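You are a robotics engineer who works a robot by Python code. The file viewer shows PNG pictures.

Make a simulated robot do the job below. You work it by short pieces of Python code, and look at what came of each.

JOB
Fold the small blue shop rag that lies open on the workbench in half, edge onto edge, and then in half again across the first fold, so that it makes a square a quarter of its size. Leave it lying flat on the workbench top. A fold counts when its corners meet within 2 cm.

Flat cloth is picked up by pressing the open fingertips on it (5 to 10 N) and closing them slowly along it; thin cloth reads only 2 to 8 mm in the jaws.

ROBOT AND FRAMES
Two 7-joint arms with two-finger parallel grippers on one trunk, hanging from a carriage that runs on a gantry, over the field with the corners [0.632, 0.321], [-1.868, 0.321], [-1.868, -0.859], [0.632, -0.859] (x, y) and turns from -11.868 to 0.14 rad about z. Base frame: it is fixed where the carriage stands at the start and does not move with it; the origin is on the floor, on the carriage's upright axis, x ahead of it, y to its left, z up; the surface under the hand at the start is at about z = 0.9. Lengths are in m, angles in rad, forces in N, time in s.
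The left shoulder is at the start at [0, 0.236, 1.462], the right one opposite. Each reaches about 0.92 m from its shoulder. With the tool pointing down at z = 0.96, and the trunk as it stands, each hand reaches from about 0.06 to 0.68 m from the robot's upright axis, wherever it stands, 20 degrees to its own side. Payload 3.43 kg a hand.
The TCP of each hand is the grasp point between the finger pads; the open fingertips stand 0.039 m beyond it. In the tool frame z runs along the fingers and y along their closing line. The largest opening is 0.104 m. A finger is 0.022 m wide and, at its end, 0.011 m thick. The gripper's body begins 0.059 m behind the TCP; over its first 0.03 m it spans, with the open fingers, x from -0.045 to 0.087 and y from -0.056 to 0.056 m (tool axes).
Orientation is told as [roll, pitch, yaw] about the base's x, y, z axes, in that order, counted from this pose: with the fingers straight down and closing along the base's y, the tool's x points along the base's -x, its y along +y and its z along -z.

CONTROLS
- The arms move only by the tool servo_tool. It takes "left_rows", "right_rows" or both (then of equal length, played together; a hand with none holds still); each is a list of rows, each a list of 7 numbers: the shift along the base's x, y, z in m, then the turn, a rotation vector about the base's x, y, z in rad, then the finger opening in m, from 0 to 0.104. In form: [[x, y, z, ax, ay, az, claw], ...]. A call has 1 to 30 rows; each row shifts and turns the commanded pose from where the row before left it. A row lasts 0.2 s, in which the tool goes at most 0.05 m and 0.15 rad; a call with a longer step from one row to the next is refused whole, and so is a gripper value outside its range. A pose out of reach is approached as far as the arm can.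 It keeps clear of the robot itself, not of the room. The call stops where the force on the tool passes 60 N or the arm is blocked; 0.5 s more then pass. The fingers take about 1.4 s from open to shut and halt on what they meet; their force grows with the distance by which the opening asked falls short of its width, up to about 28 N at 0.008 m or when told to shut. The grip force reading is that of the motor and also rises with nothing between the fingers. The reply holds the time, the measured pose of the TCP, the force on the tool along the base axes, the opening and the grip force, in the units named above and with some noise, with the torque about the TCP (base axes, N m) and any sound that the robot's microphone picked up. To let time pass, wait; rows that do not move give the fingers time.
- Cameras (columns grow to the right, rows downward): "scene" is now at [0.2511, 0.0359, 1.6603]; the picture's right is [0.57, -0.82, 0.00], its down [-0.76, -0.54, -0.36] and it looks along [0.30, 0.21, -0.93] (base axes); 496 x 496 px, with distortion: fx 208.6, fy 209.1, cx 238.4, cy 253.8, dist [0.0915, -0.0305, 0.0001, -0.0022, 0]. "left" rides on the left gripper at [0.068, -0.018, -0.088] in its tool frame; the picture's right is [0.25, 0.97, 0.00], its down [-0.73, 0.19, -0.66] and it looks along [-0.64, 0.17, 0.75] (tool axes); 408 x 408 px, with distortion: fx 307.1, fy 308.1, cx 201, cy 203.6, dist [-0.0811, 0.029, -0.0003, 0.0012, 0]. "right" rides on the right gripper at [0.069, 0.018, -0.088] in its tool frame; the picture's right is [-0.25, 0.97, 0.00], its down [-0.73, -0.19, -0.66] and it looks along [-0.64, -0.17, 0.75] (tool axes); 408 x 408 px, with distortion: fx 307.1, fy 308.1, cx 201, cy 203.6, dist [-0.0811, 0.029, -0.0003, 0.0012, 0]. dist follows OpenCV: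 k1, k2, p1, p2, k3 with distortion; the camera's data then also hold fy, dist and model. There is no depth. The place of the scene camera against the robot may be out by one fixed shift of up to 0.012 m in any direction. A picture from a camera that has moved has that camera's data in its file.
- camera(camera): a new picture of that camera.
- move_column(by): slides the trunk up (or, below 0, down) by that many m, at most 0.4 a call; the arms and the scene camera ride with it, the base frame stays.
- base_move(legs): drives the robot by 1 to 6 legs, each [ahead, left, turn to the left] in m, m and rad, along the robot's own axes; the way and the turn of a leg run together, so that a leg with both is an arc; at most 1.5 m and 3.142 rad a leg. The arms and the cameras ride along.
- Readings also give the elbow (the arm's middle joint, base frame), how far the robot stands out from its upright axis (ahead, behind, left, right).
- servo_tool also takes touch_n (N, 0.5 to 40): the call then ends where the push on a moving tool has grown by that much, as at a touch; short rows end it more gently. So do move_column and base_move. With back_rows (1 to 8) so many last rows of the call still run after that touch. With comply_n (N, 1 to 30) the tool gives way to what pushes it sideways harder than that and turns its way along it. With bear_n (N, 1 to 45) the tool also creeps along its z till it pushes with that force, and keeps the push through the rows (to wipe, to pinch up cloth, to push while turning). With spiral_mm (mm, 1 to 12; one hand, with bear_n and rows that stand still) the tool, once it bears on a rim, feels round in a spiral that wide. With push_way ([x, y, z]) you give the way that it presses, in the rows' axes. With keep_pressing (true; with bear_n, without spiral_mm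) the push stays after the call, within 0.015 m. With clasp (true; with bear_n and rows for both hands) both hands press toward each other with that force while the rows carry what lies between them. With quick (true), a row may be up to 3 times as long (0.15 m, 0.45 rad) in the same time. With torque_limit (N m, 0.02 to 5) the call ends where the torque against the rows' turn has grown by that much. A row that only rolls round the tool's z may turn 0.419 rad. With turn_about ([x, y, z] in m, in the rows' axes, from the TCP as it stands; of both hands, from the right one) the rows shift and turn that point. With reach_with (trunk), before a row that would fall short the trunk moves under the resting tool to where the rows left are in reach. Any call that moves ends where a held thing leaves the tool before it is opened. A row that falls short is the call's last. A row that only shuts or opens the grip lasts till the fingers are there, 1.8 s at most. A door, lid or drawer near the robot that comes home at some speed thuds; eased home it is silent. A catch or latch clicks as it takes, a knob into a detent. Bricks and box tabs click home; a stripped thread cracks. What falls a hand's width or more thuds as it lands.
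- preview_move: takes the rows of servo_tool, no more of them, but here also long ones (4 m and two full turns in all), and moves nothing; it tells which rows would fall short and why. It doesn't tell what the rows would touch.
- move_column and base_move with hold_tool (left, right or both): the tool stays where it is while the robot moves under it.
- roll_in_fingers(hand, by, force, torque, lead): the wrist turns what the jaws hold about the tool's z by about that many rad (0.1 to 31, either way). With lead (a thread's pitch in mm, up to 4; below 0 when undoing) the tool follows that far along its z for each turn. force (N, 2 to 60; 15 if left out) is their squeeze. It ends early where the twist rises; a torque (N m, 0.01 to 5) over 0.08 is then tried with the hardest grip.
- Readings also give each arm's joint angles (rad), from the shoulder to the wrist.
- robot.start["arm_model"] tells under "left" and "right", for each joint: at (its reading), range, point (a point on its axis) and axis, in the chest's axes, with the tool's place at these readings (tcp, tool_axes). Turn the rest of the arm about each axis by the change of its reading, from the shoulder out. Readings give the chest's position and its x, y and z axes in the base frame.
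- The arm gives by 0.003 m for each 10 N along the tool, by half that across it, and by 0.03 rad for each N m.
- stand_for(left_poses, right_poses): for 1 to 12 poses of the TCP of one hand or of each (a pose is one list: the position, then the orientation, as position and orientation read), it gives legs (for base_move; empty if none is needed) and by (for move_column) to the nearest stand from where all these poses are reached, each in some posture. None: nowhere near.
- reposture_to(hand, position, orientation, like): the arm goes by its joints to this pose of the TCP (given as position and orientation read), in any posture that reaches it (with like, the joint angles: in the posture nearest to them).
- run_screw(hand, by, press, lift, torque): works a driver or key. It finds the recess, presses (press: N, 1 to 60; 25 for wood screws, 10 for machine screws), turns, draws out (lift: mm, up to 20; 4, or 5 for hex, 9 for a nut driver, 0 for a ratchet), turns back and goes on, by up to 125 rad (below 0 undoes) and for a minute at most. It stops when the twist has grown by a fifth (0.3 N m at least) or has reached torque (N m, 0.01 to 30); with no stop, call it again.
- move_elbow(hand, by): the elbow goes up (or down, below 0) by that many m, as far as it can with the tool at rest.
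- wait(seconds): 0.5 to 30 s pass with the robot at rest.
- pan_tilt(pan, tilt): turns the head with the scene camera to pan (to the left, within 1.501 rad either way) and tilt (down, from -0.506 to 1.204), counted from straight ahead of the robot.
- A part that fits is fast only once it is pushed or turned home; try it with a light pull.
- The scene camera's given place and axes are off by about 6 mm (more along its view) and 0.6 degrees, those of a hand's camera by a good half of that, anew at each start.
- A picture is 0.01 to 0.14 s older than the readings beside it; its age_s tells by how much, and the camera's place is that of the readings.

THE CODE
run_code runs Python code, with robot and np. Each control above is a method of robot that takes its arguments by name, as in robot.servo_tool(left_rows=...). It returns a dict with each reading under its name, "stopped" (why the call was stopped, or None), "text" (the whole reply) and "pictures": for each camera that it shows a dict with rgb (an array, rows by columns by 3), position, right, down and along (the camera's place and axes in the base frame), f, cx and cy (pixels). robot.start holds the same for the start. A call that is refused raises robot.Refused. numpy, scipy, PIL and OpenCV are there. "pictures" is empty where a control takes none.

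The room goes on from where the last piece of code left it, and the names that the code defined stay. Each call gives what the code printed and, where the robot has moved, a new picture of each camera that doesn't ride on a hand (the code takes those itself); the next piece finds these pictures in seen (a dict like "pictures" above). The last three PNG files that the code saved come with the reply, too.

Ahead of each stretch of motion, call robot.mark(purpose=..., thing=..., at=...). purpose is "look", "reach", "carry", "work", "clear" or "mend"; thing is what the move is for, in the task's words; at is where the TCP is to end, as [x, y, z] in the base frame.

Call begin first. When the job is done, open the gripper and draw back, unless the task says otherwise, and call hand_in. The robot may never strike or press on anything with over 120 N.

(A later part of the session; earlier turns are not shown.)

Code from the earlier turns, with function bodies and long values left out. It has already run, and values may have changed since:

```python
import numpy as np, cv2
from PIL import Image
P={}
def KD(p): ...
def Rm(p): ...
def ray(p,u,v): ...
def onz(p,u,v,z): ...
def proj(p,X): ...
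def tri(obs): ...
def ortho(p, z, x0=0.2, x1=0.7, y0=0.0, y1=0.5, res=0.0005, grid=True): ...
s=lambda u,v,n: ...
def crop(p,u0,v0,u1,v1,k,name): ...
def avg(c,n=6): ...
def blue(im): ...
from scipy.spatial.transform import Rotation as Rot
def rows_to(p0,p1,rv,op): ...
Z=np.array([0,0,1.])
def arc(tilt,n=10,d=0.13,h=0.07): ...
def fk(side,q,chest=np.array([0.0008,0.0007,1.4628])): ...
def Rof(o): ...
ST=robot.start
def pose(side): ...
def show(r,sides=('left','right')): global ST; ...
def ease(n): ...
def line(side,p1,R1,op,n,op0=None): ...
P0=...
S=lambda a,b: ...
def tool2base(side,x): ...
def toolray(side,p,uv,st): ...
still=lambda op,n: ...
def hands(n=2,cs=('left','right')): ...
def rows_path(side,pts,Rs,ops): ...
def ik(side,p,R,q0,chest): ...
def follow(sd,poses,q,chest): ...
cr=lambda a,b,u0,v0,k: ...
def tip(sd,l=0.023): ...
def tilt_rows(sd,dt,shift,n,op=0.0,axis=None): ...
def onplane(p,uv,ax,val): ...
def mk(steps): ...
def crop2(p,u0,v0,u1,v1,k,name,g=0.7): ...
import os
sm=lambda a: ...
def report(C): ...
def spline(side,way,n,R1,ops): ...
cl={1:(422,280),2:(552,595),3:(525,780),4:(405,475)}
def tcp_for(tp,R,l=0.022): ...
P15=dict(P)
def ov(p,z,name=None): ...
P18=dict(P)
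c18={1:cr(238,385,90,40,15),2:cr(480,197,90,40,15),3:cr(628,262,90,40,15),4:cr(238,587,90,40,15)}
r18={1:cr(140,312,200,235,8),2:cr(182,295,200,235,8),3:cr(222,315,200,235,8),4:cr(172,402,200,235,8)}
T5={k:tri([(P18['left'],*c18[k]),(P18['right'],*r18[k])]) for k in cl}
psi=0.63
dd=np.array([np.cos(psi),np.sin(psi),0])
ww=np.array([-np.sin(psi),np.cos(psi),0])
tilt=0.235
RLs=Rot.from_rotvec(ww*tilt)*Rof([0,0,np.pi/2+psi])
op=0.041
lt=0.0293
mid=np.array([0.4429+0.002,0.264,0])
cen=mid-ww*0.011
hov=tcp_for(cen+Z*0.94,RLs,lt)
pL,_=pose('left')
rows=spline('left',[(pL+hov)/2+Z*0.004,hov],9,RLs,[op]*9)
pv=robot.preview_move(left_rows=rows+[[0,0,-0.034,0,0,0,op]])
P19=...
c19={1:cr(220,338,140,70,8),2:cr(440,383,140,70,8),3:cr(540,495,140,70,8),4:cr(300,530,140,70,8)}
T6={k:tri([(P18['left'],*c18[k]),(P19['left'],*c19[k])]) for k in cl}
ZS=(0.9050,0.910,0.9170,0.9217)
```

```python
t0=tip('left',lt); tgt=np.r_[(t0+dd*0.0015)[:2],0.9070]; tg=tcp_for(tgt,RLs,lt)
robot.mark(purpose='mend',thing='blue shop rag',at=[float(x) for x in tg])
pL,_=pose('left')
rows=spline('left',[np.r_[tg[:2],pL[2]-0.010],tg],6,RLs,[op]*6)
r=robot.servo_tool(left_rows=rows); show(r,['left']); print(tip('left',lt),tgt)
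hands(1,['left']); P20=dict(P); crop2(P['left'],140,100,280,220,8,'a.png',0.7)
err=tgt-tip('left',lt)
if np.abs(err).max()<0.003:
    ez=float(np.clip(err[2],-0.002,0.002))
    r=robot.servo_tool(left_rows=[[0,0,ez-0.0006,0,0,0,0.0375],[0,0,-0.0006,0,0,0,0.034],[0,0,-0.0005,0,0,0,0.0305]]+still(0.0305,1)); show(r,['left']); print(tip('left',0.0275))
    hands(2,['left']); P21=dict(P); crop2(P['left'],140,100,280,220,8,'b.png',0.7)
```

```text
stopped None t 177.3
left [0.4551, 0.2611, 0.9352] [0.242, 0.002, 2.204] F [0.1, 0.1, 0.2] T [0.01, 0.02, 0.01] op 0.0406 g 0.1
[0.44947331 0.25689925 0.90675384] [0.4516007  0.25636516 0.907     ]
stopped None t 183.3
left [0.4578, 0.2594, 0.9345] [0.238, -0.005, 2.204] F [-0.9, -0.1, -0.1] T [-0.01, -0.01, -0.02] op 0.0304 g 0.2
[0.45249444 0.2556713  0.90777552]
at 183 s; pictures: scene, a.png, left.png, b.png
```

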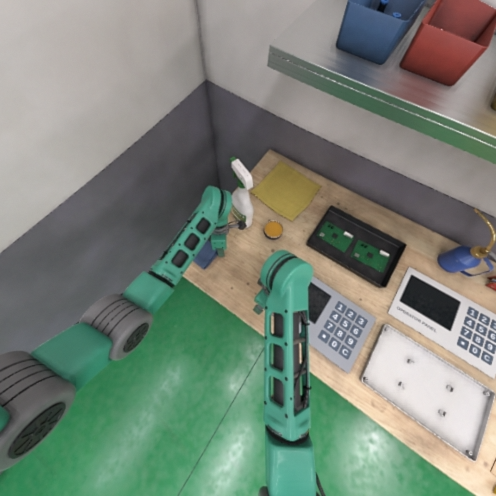

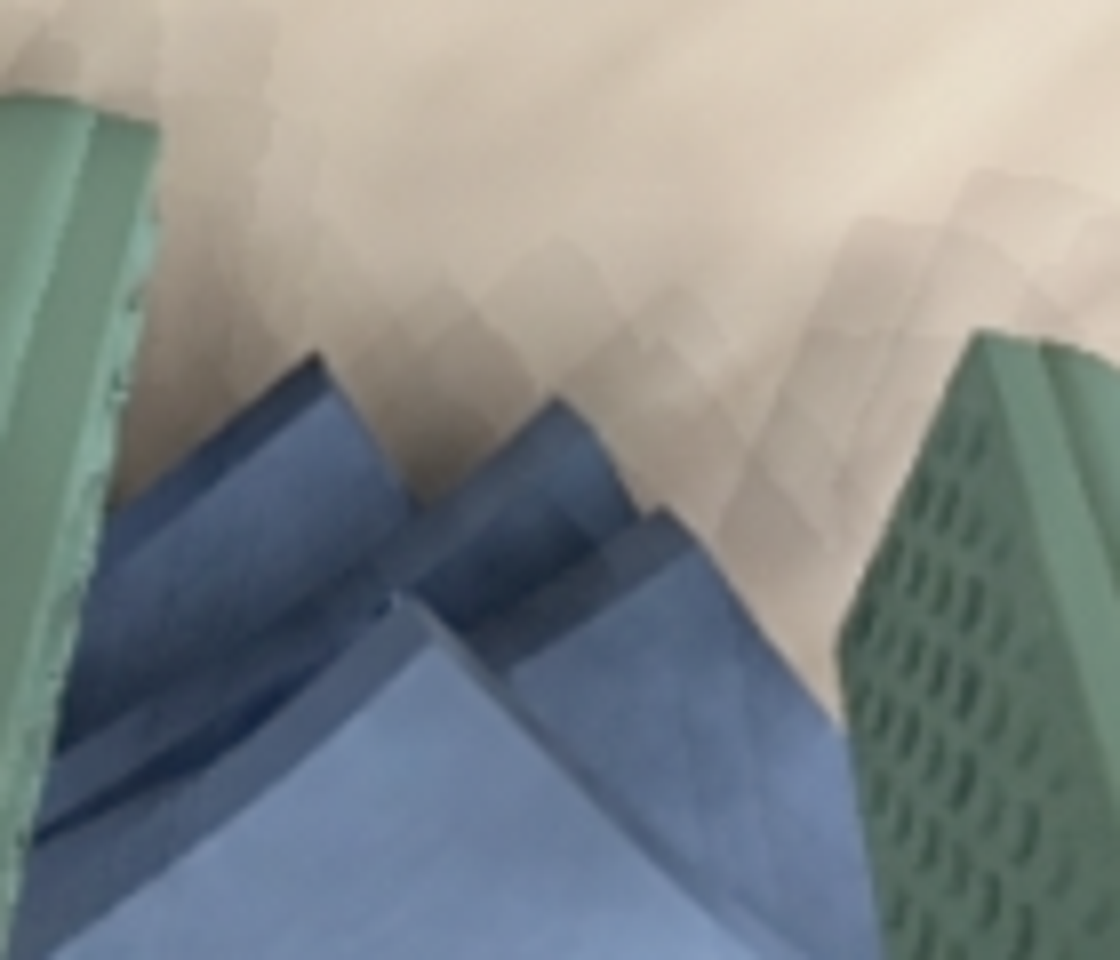

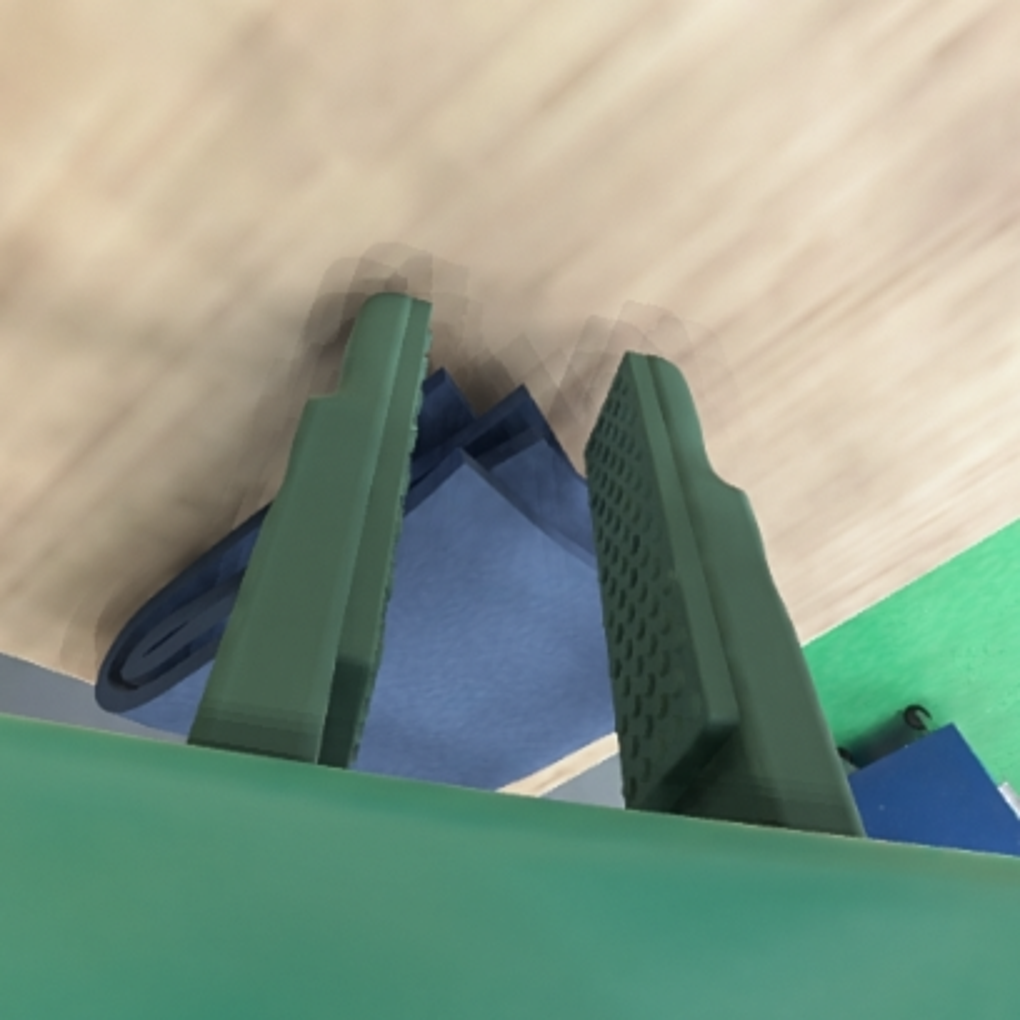

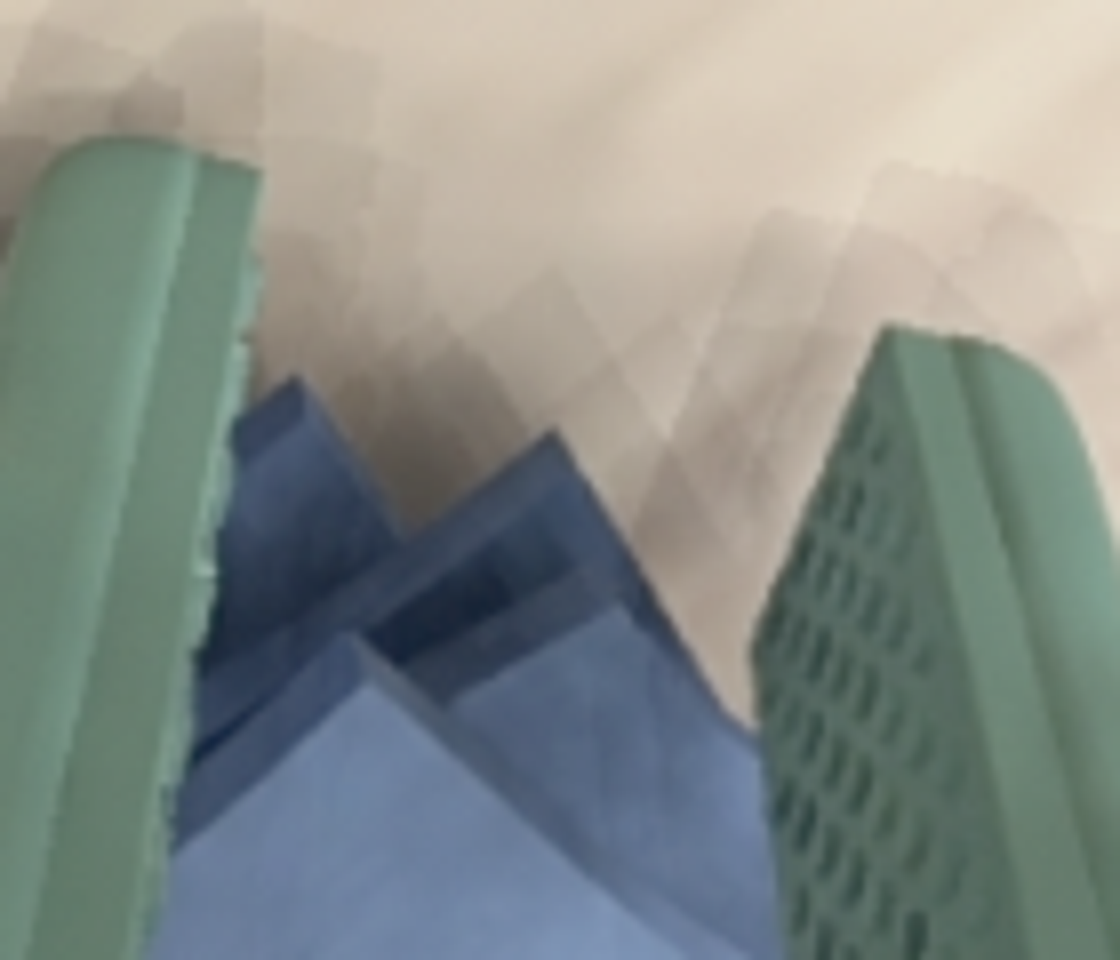

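```python
c20={1:(335,392),2:(583,437),3:(697,545),4:(440,637)}; c21={1:(312,415),2:(570,472),3:(622,605),4:(367,682)}
print('before'); report({k:onz(P20['left'],*cr(*c20[k],140,100,8),z) for k,z in zip((1,2,3,4),ZS)})
print('after'); report({k:onz(P21['left'],*cr(*c21[k],140,100,8),z) for k,z in zip((1,2,3,4),ZS)})
```

```text
before
1 [0.4567 0.2621 0.905 ]
2 [0.4474 0.2531 0.91  ]
3 [0.4422 0.2514 0.917 ]
4 [0.452  0.2631 0.9217]
{'12': (12.9, 13.8), '13': (18.0, 21.6), '14': (4.8, 17.4), '23': (5.5, 8.9), '24': (11.0, 16.0), '34': (15.2, 15.9)}
after
1 [0.4567 0.2629 0.905 ]
2 [0.4464 0.2539 0.91  ]
3 [0.4424 0.2555 0.917 ]
4 [0.4529 0.2663 0.9217]
{'12': (13.7, 14.6), '13': (16.1, 20.1), '14': (5.2, 17.5), '23': (4.2, 8.2), '24': (14.0, 18.3), '34': (15.1, 15.8)}
at 183 s; pictures: none, as the robot has not moved
```

```python
robot.mark(purpose='clear',thing='blue shop rag',at=[0.385,0.25,1.05])
st=[(0.0015,0.036),(0.003,0.042),(0.008,0.048),(0.012,0.056),(0.012,0.064),(0.008,0.064)]
r=robot.servo_tool(left_rows=[[0,0,b,0,0,0,o] for b,o in st]); show(r,['left'])
P22={'left':avg('left',3)}
rows=line('left',[0.385,0.25,1.05],Rof([0,0,np.pi/2-0.12]),0.104,9)
pv=robot.preview_move(left_rows=rows); print(pv['text'])
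if pv['text'].startswith('every row'):
    r=robot.servo_tool(left_rows=rows); show(r)
    hands(4); P23=dict(P)
    os.remove('right.png')
    g=proj(P22['left'],[0.449,0.259,0.913])[0].astype(int); o22=(g[0]-35,max(g[1]-30,0)); crop2(P22['left'],*o22,o22[0]+70,o22[1]+60,14,'a.png',0.7)
    g=proj(P23['left'],[0.449,0.259,0.913])[0].astype(int); o23=(g[0]-25,max(g[1]-22,0)); crop2(P23['left'],*o23,o23[0]+50,o23[1]+45,20,'b.png',0.7)
    print(o22,o23)
```

```text
stopped None t 185.0
left [0.4574, 0.2591, 0.9783] [0.238, -0.005, 2.204] F [0.7, 0.0, 0.7] T [-0.01, 0.0, 0.04] op 0.0642 g 0.0
every row is in reach
stopped None t 187.3
left [0.3855, 0.2506, 1.0525] [-0.001, 0.002, 1.447] F [-0.5, 0.0, 0.3] T [-0.02, -0.03, -0.01] op 0.104 g 0.0
right [0.3906, 0.0198, 1.0498] [-0.002, 0.001, 1.471] F [0.4, 0.3, -0.9] T [0.04, 0.05, 0.02] op 0.1036 g 0.1
(np.int64(148), np.int64(86)) (np.int64(86), np.int64(49))
at 187 s; pictures: scene, left.png, a.png, b.png
```

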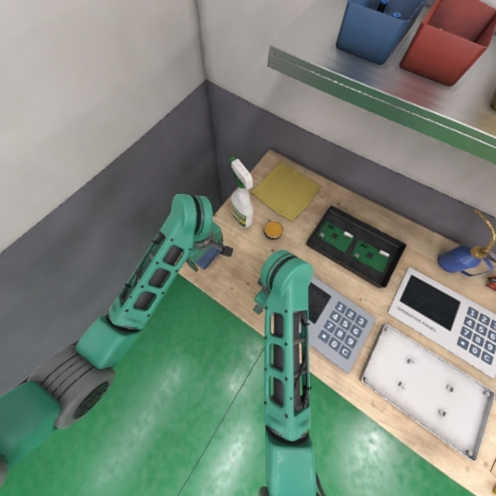

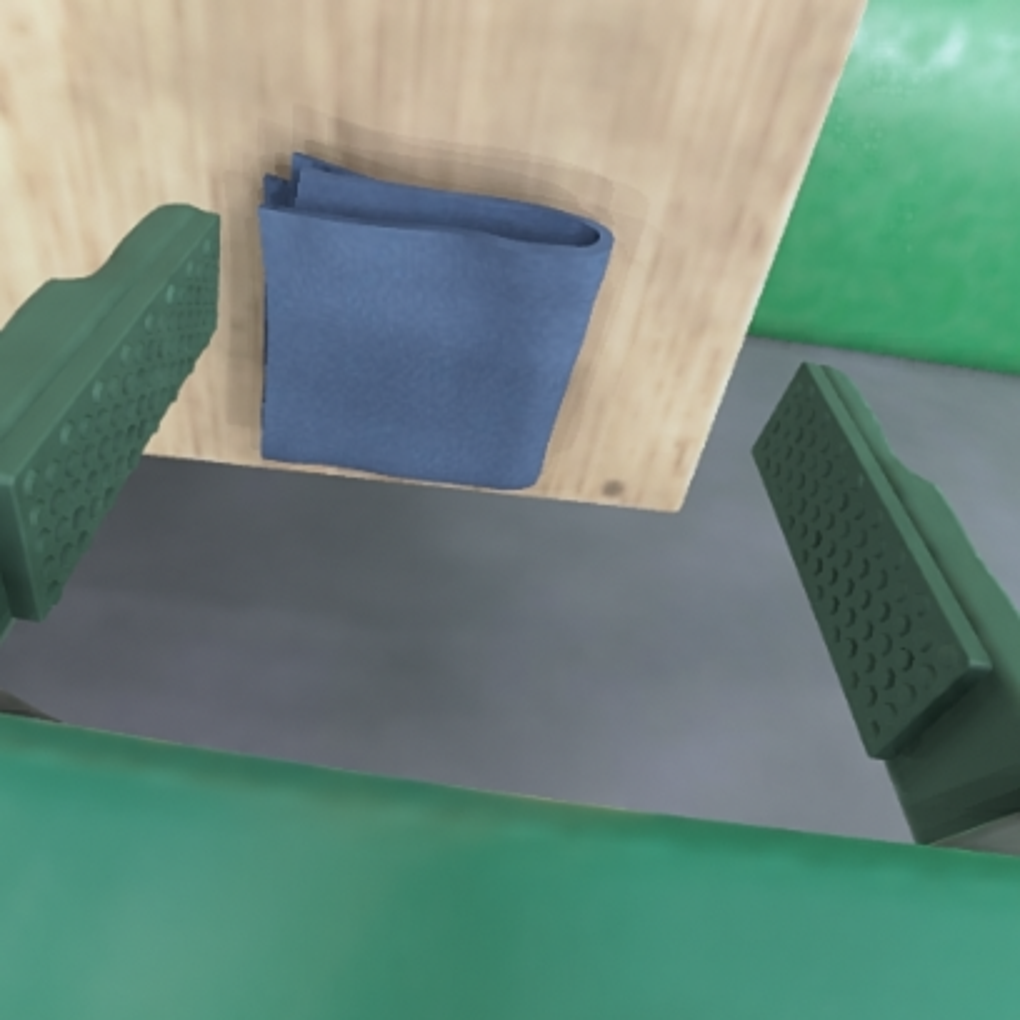

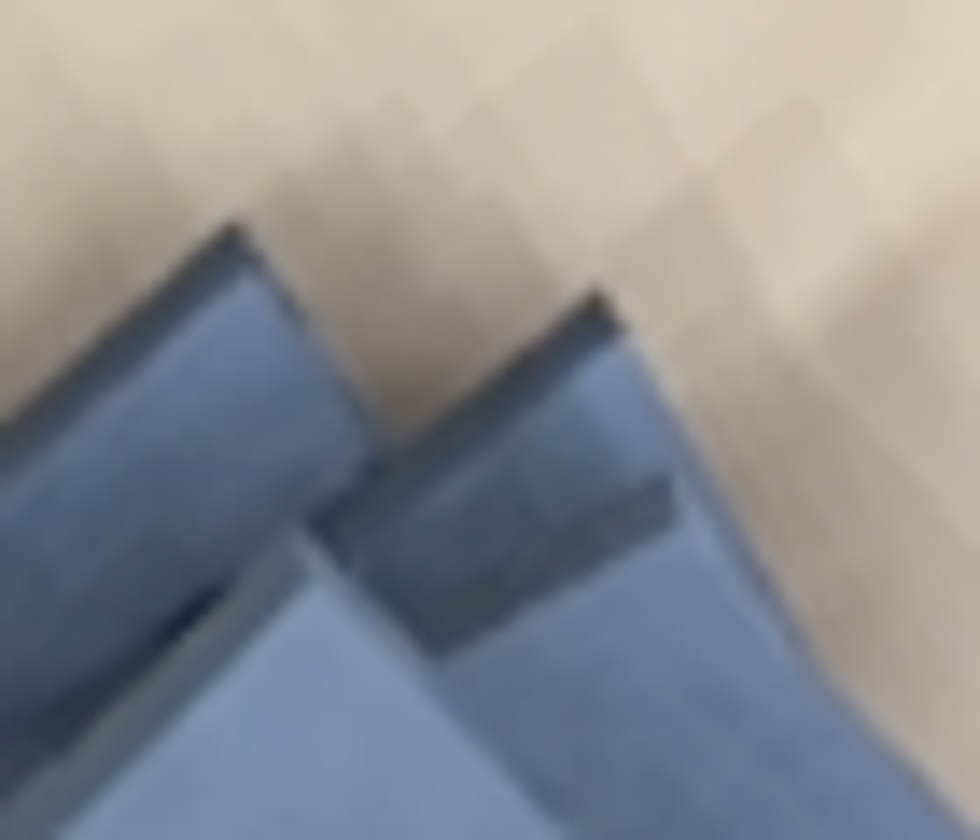

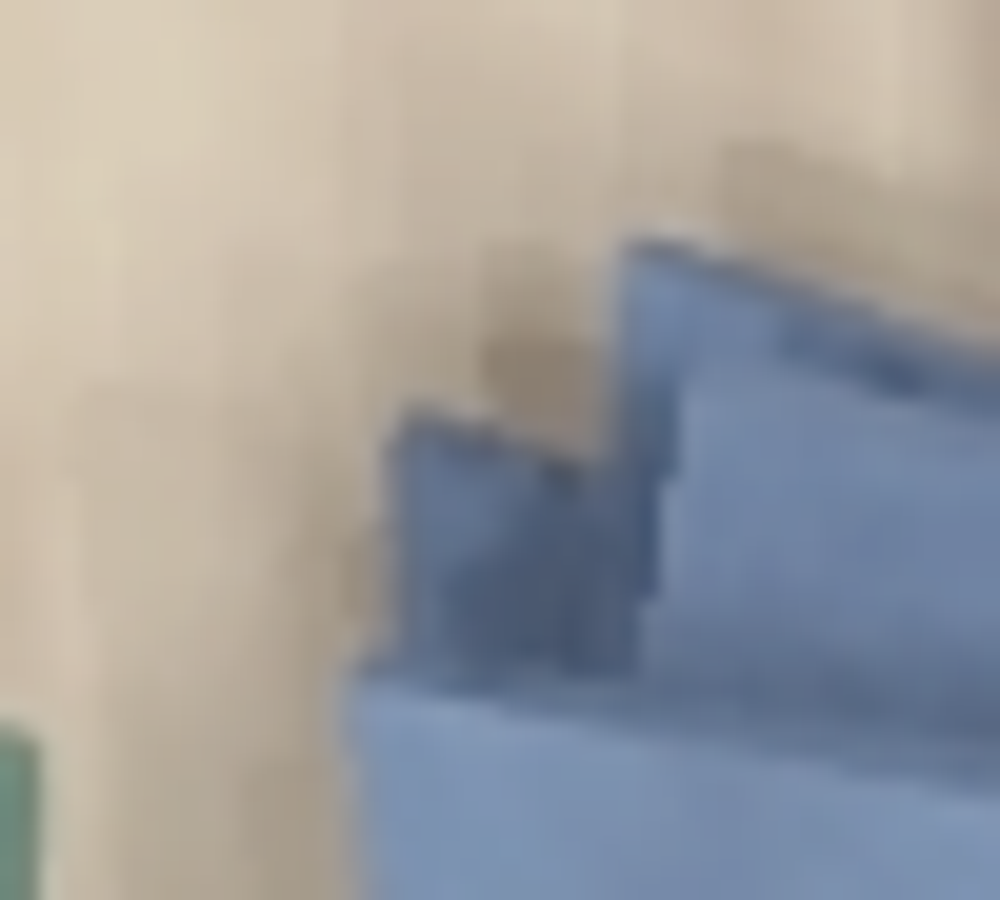

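```python
c22={1:(255,268),2:(622,338),3:(682,525),4:(318,578)}; c23={1:(385,440),2:(615,262),3:(683,375),4:(338,692)}
T7={k:tri([(P22['left'],*cr(*c22[k],148,86,14)),(P23['left'],*cr(*c23[k],86,49,20))]) for k in cl}
print([T7[k][1] for k in T7]); report({k:T7[k][0] for k in T7})
for nm,q,z in [('far fold',(263,459),0.915),('near fold',(537,484),0.918),('crease end',(613,238),0.925)]: print(nm,onz(P23['left'],*S(*q),z).round(4))
print('top crease',tri([(P23['left'],*S(613,238)),(P23['right'],*cr(826,268,200,235,8))]))
sc=avg('scene',4)
a=np.hstack([P0['scene']['rgb'][130:400,160:420],sc['rgb'][130:400,160:420]])
Image.fromarray(a).resize((1560,810),Image.BICUBIC).save('a.png')
crop2(P23['right'],200,235,340,305,8,'b.png',0.8)
```

```text
[[0.0006, 0.0006], [0.0005, 0.0005], [0.0008, 0.0008], [0.0004, 0.0004]]
1 [0.4566 0.2629 0.9037]
2 [0.4465 0.2536 0.9088]
3 [0.4426 0.2554 0.9158]
4 [0.4541 0.2656 0.9215]
{'12': (13.7, 14.7), '13': (15.9, 20.0), '14': (3.7, 18.2), '23': (4.3, 8.2), '24': (14.3, 19.1), '34': (15.4, 16.4)}
far fold [0.46   0.3615 0.915 ]
near fold [0.3578 0.3574 0.918 ]
crease end [0.3519 0.2595 0.925 ]
top crease (array([0.35421563, 0.25905046, 0.92467905]), [0.0024, 0.0024])
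at 187 s; pictures: a.png, b.png
```

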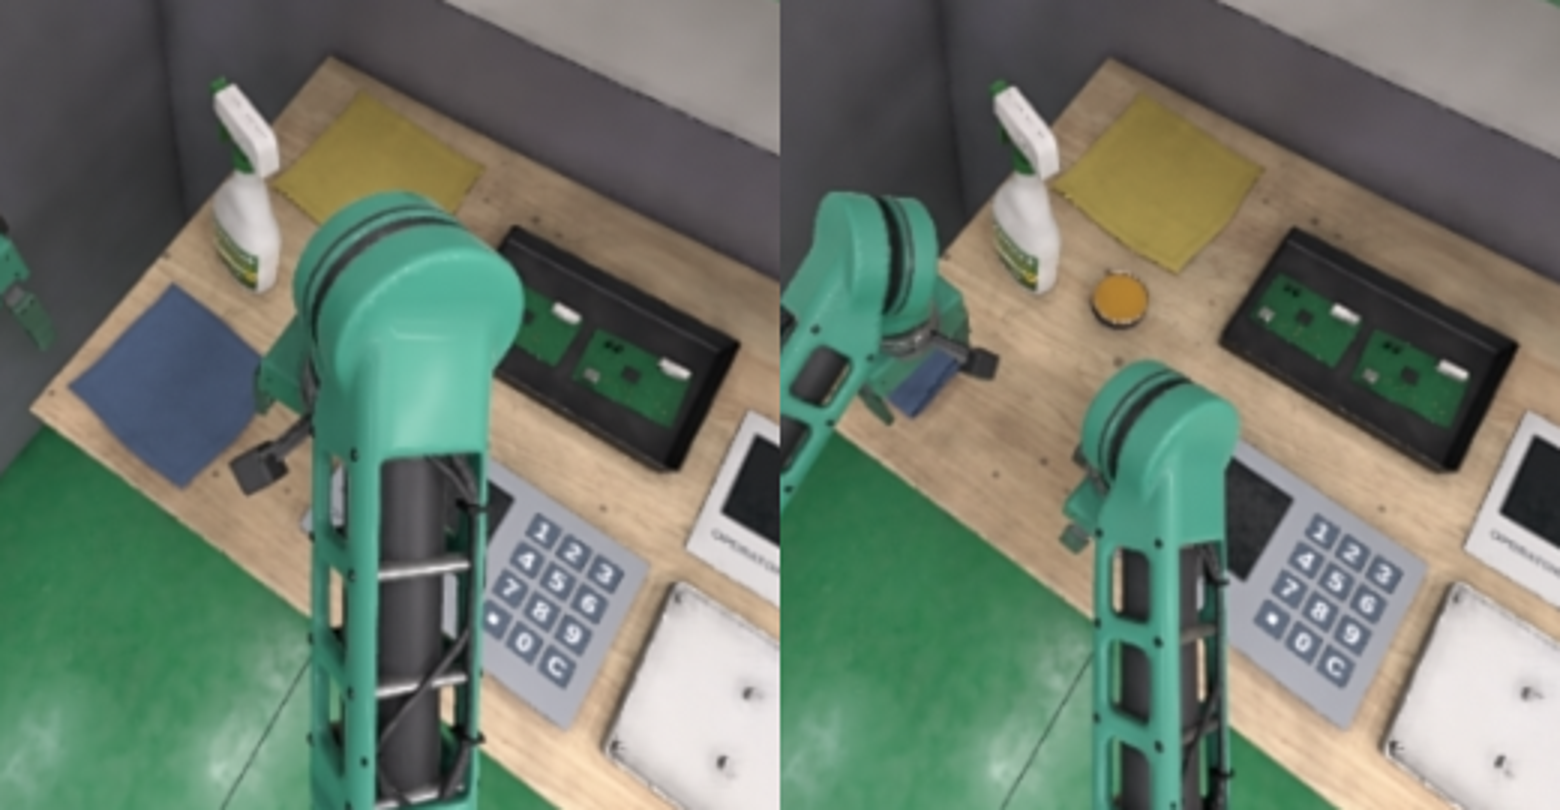

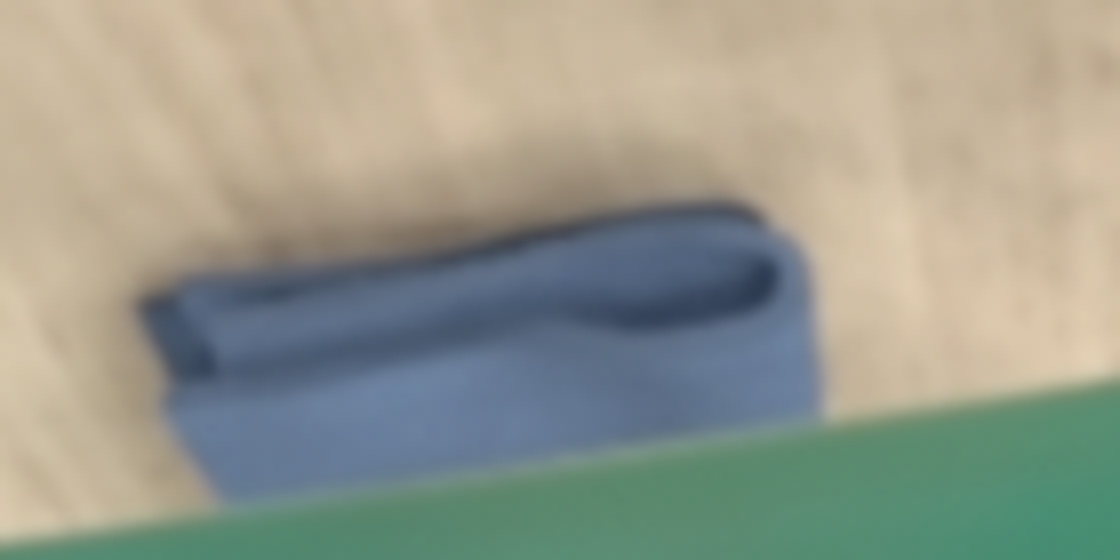

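Request:
hand_in()

```text
Handed in.
```

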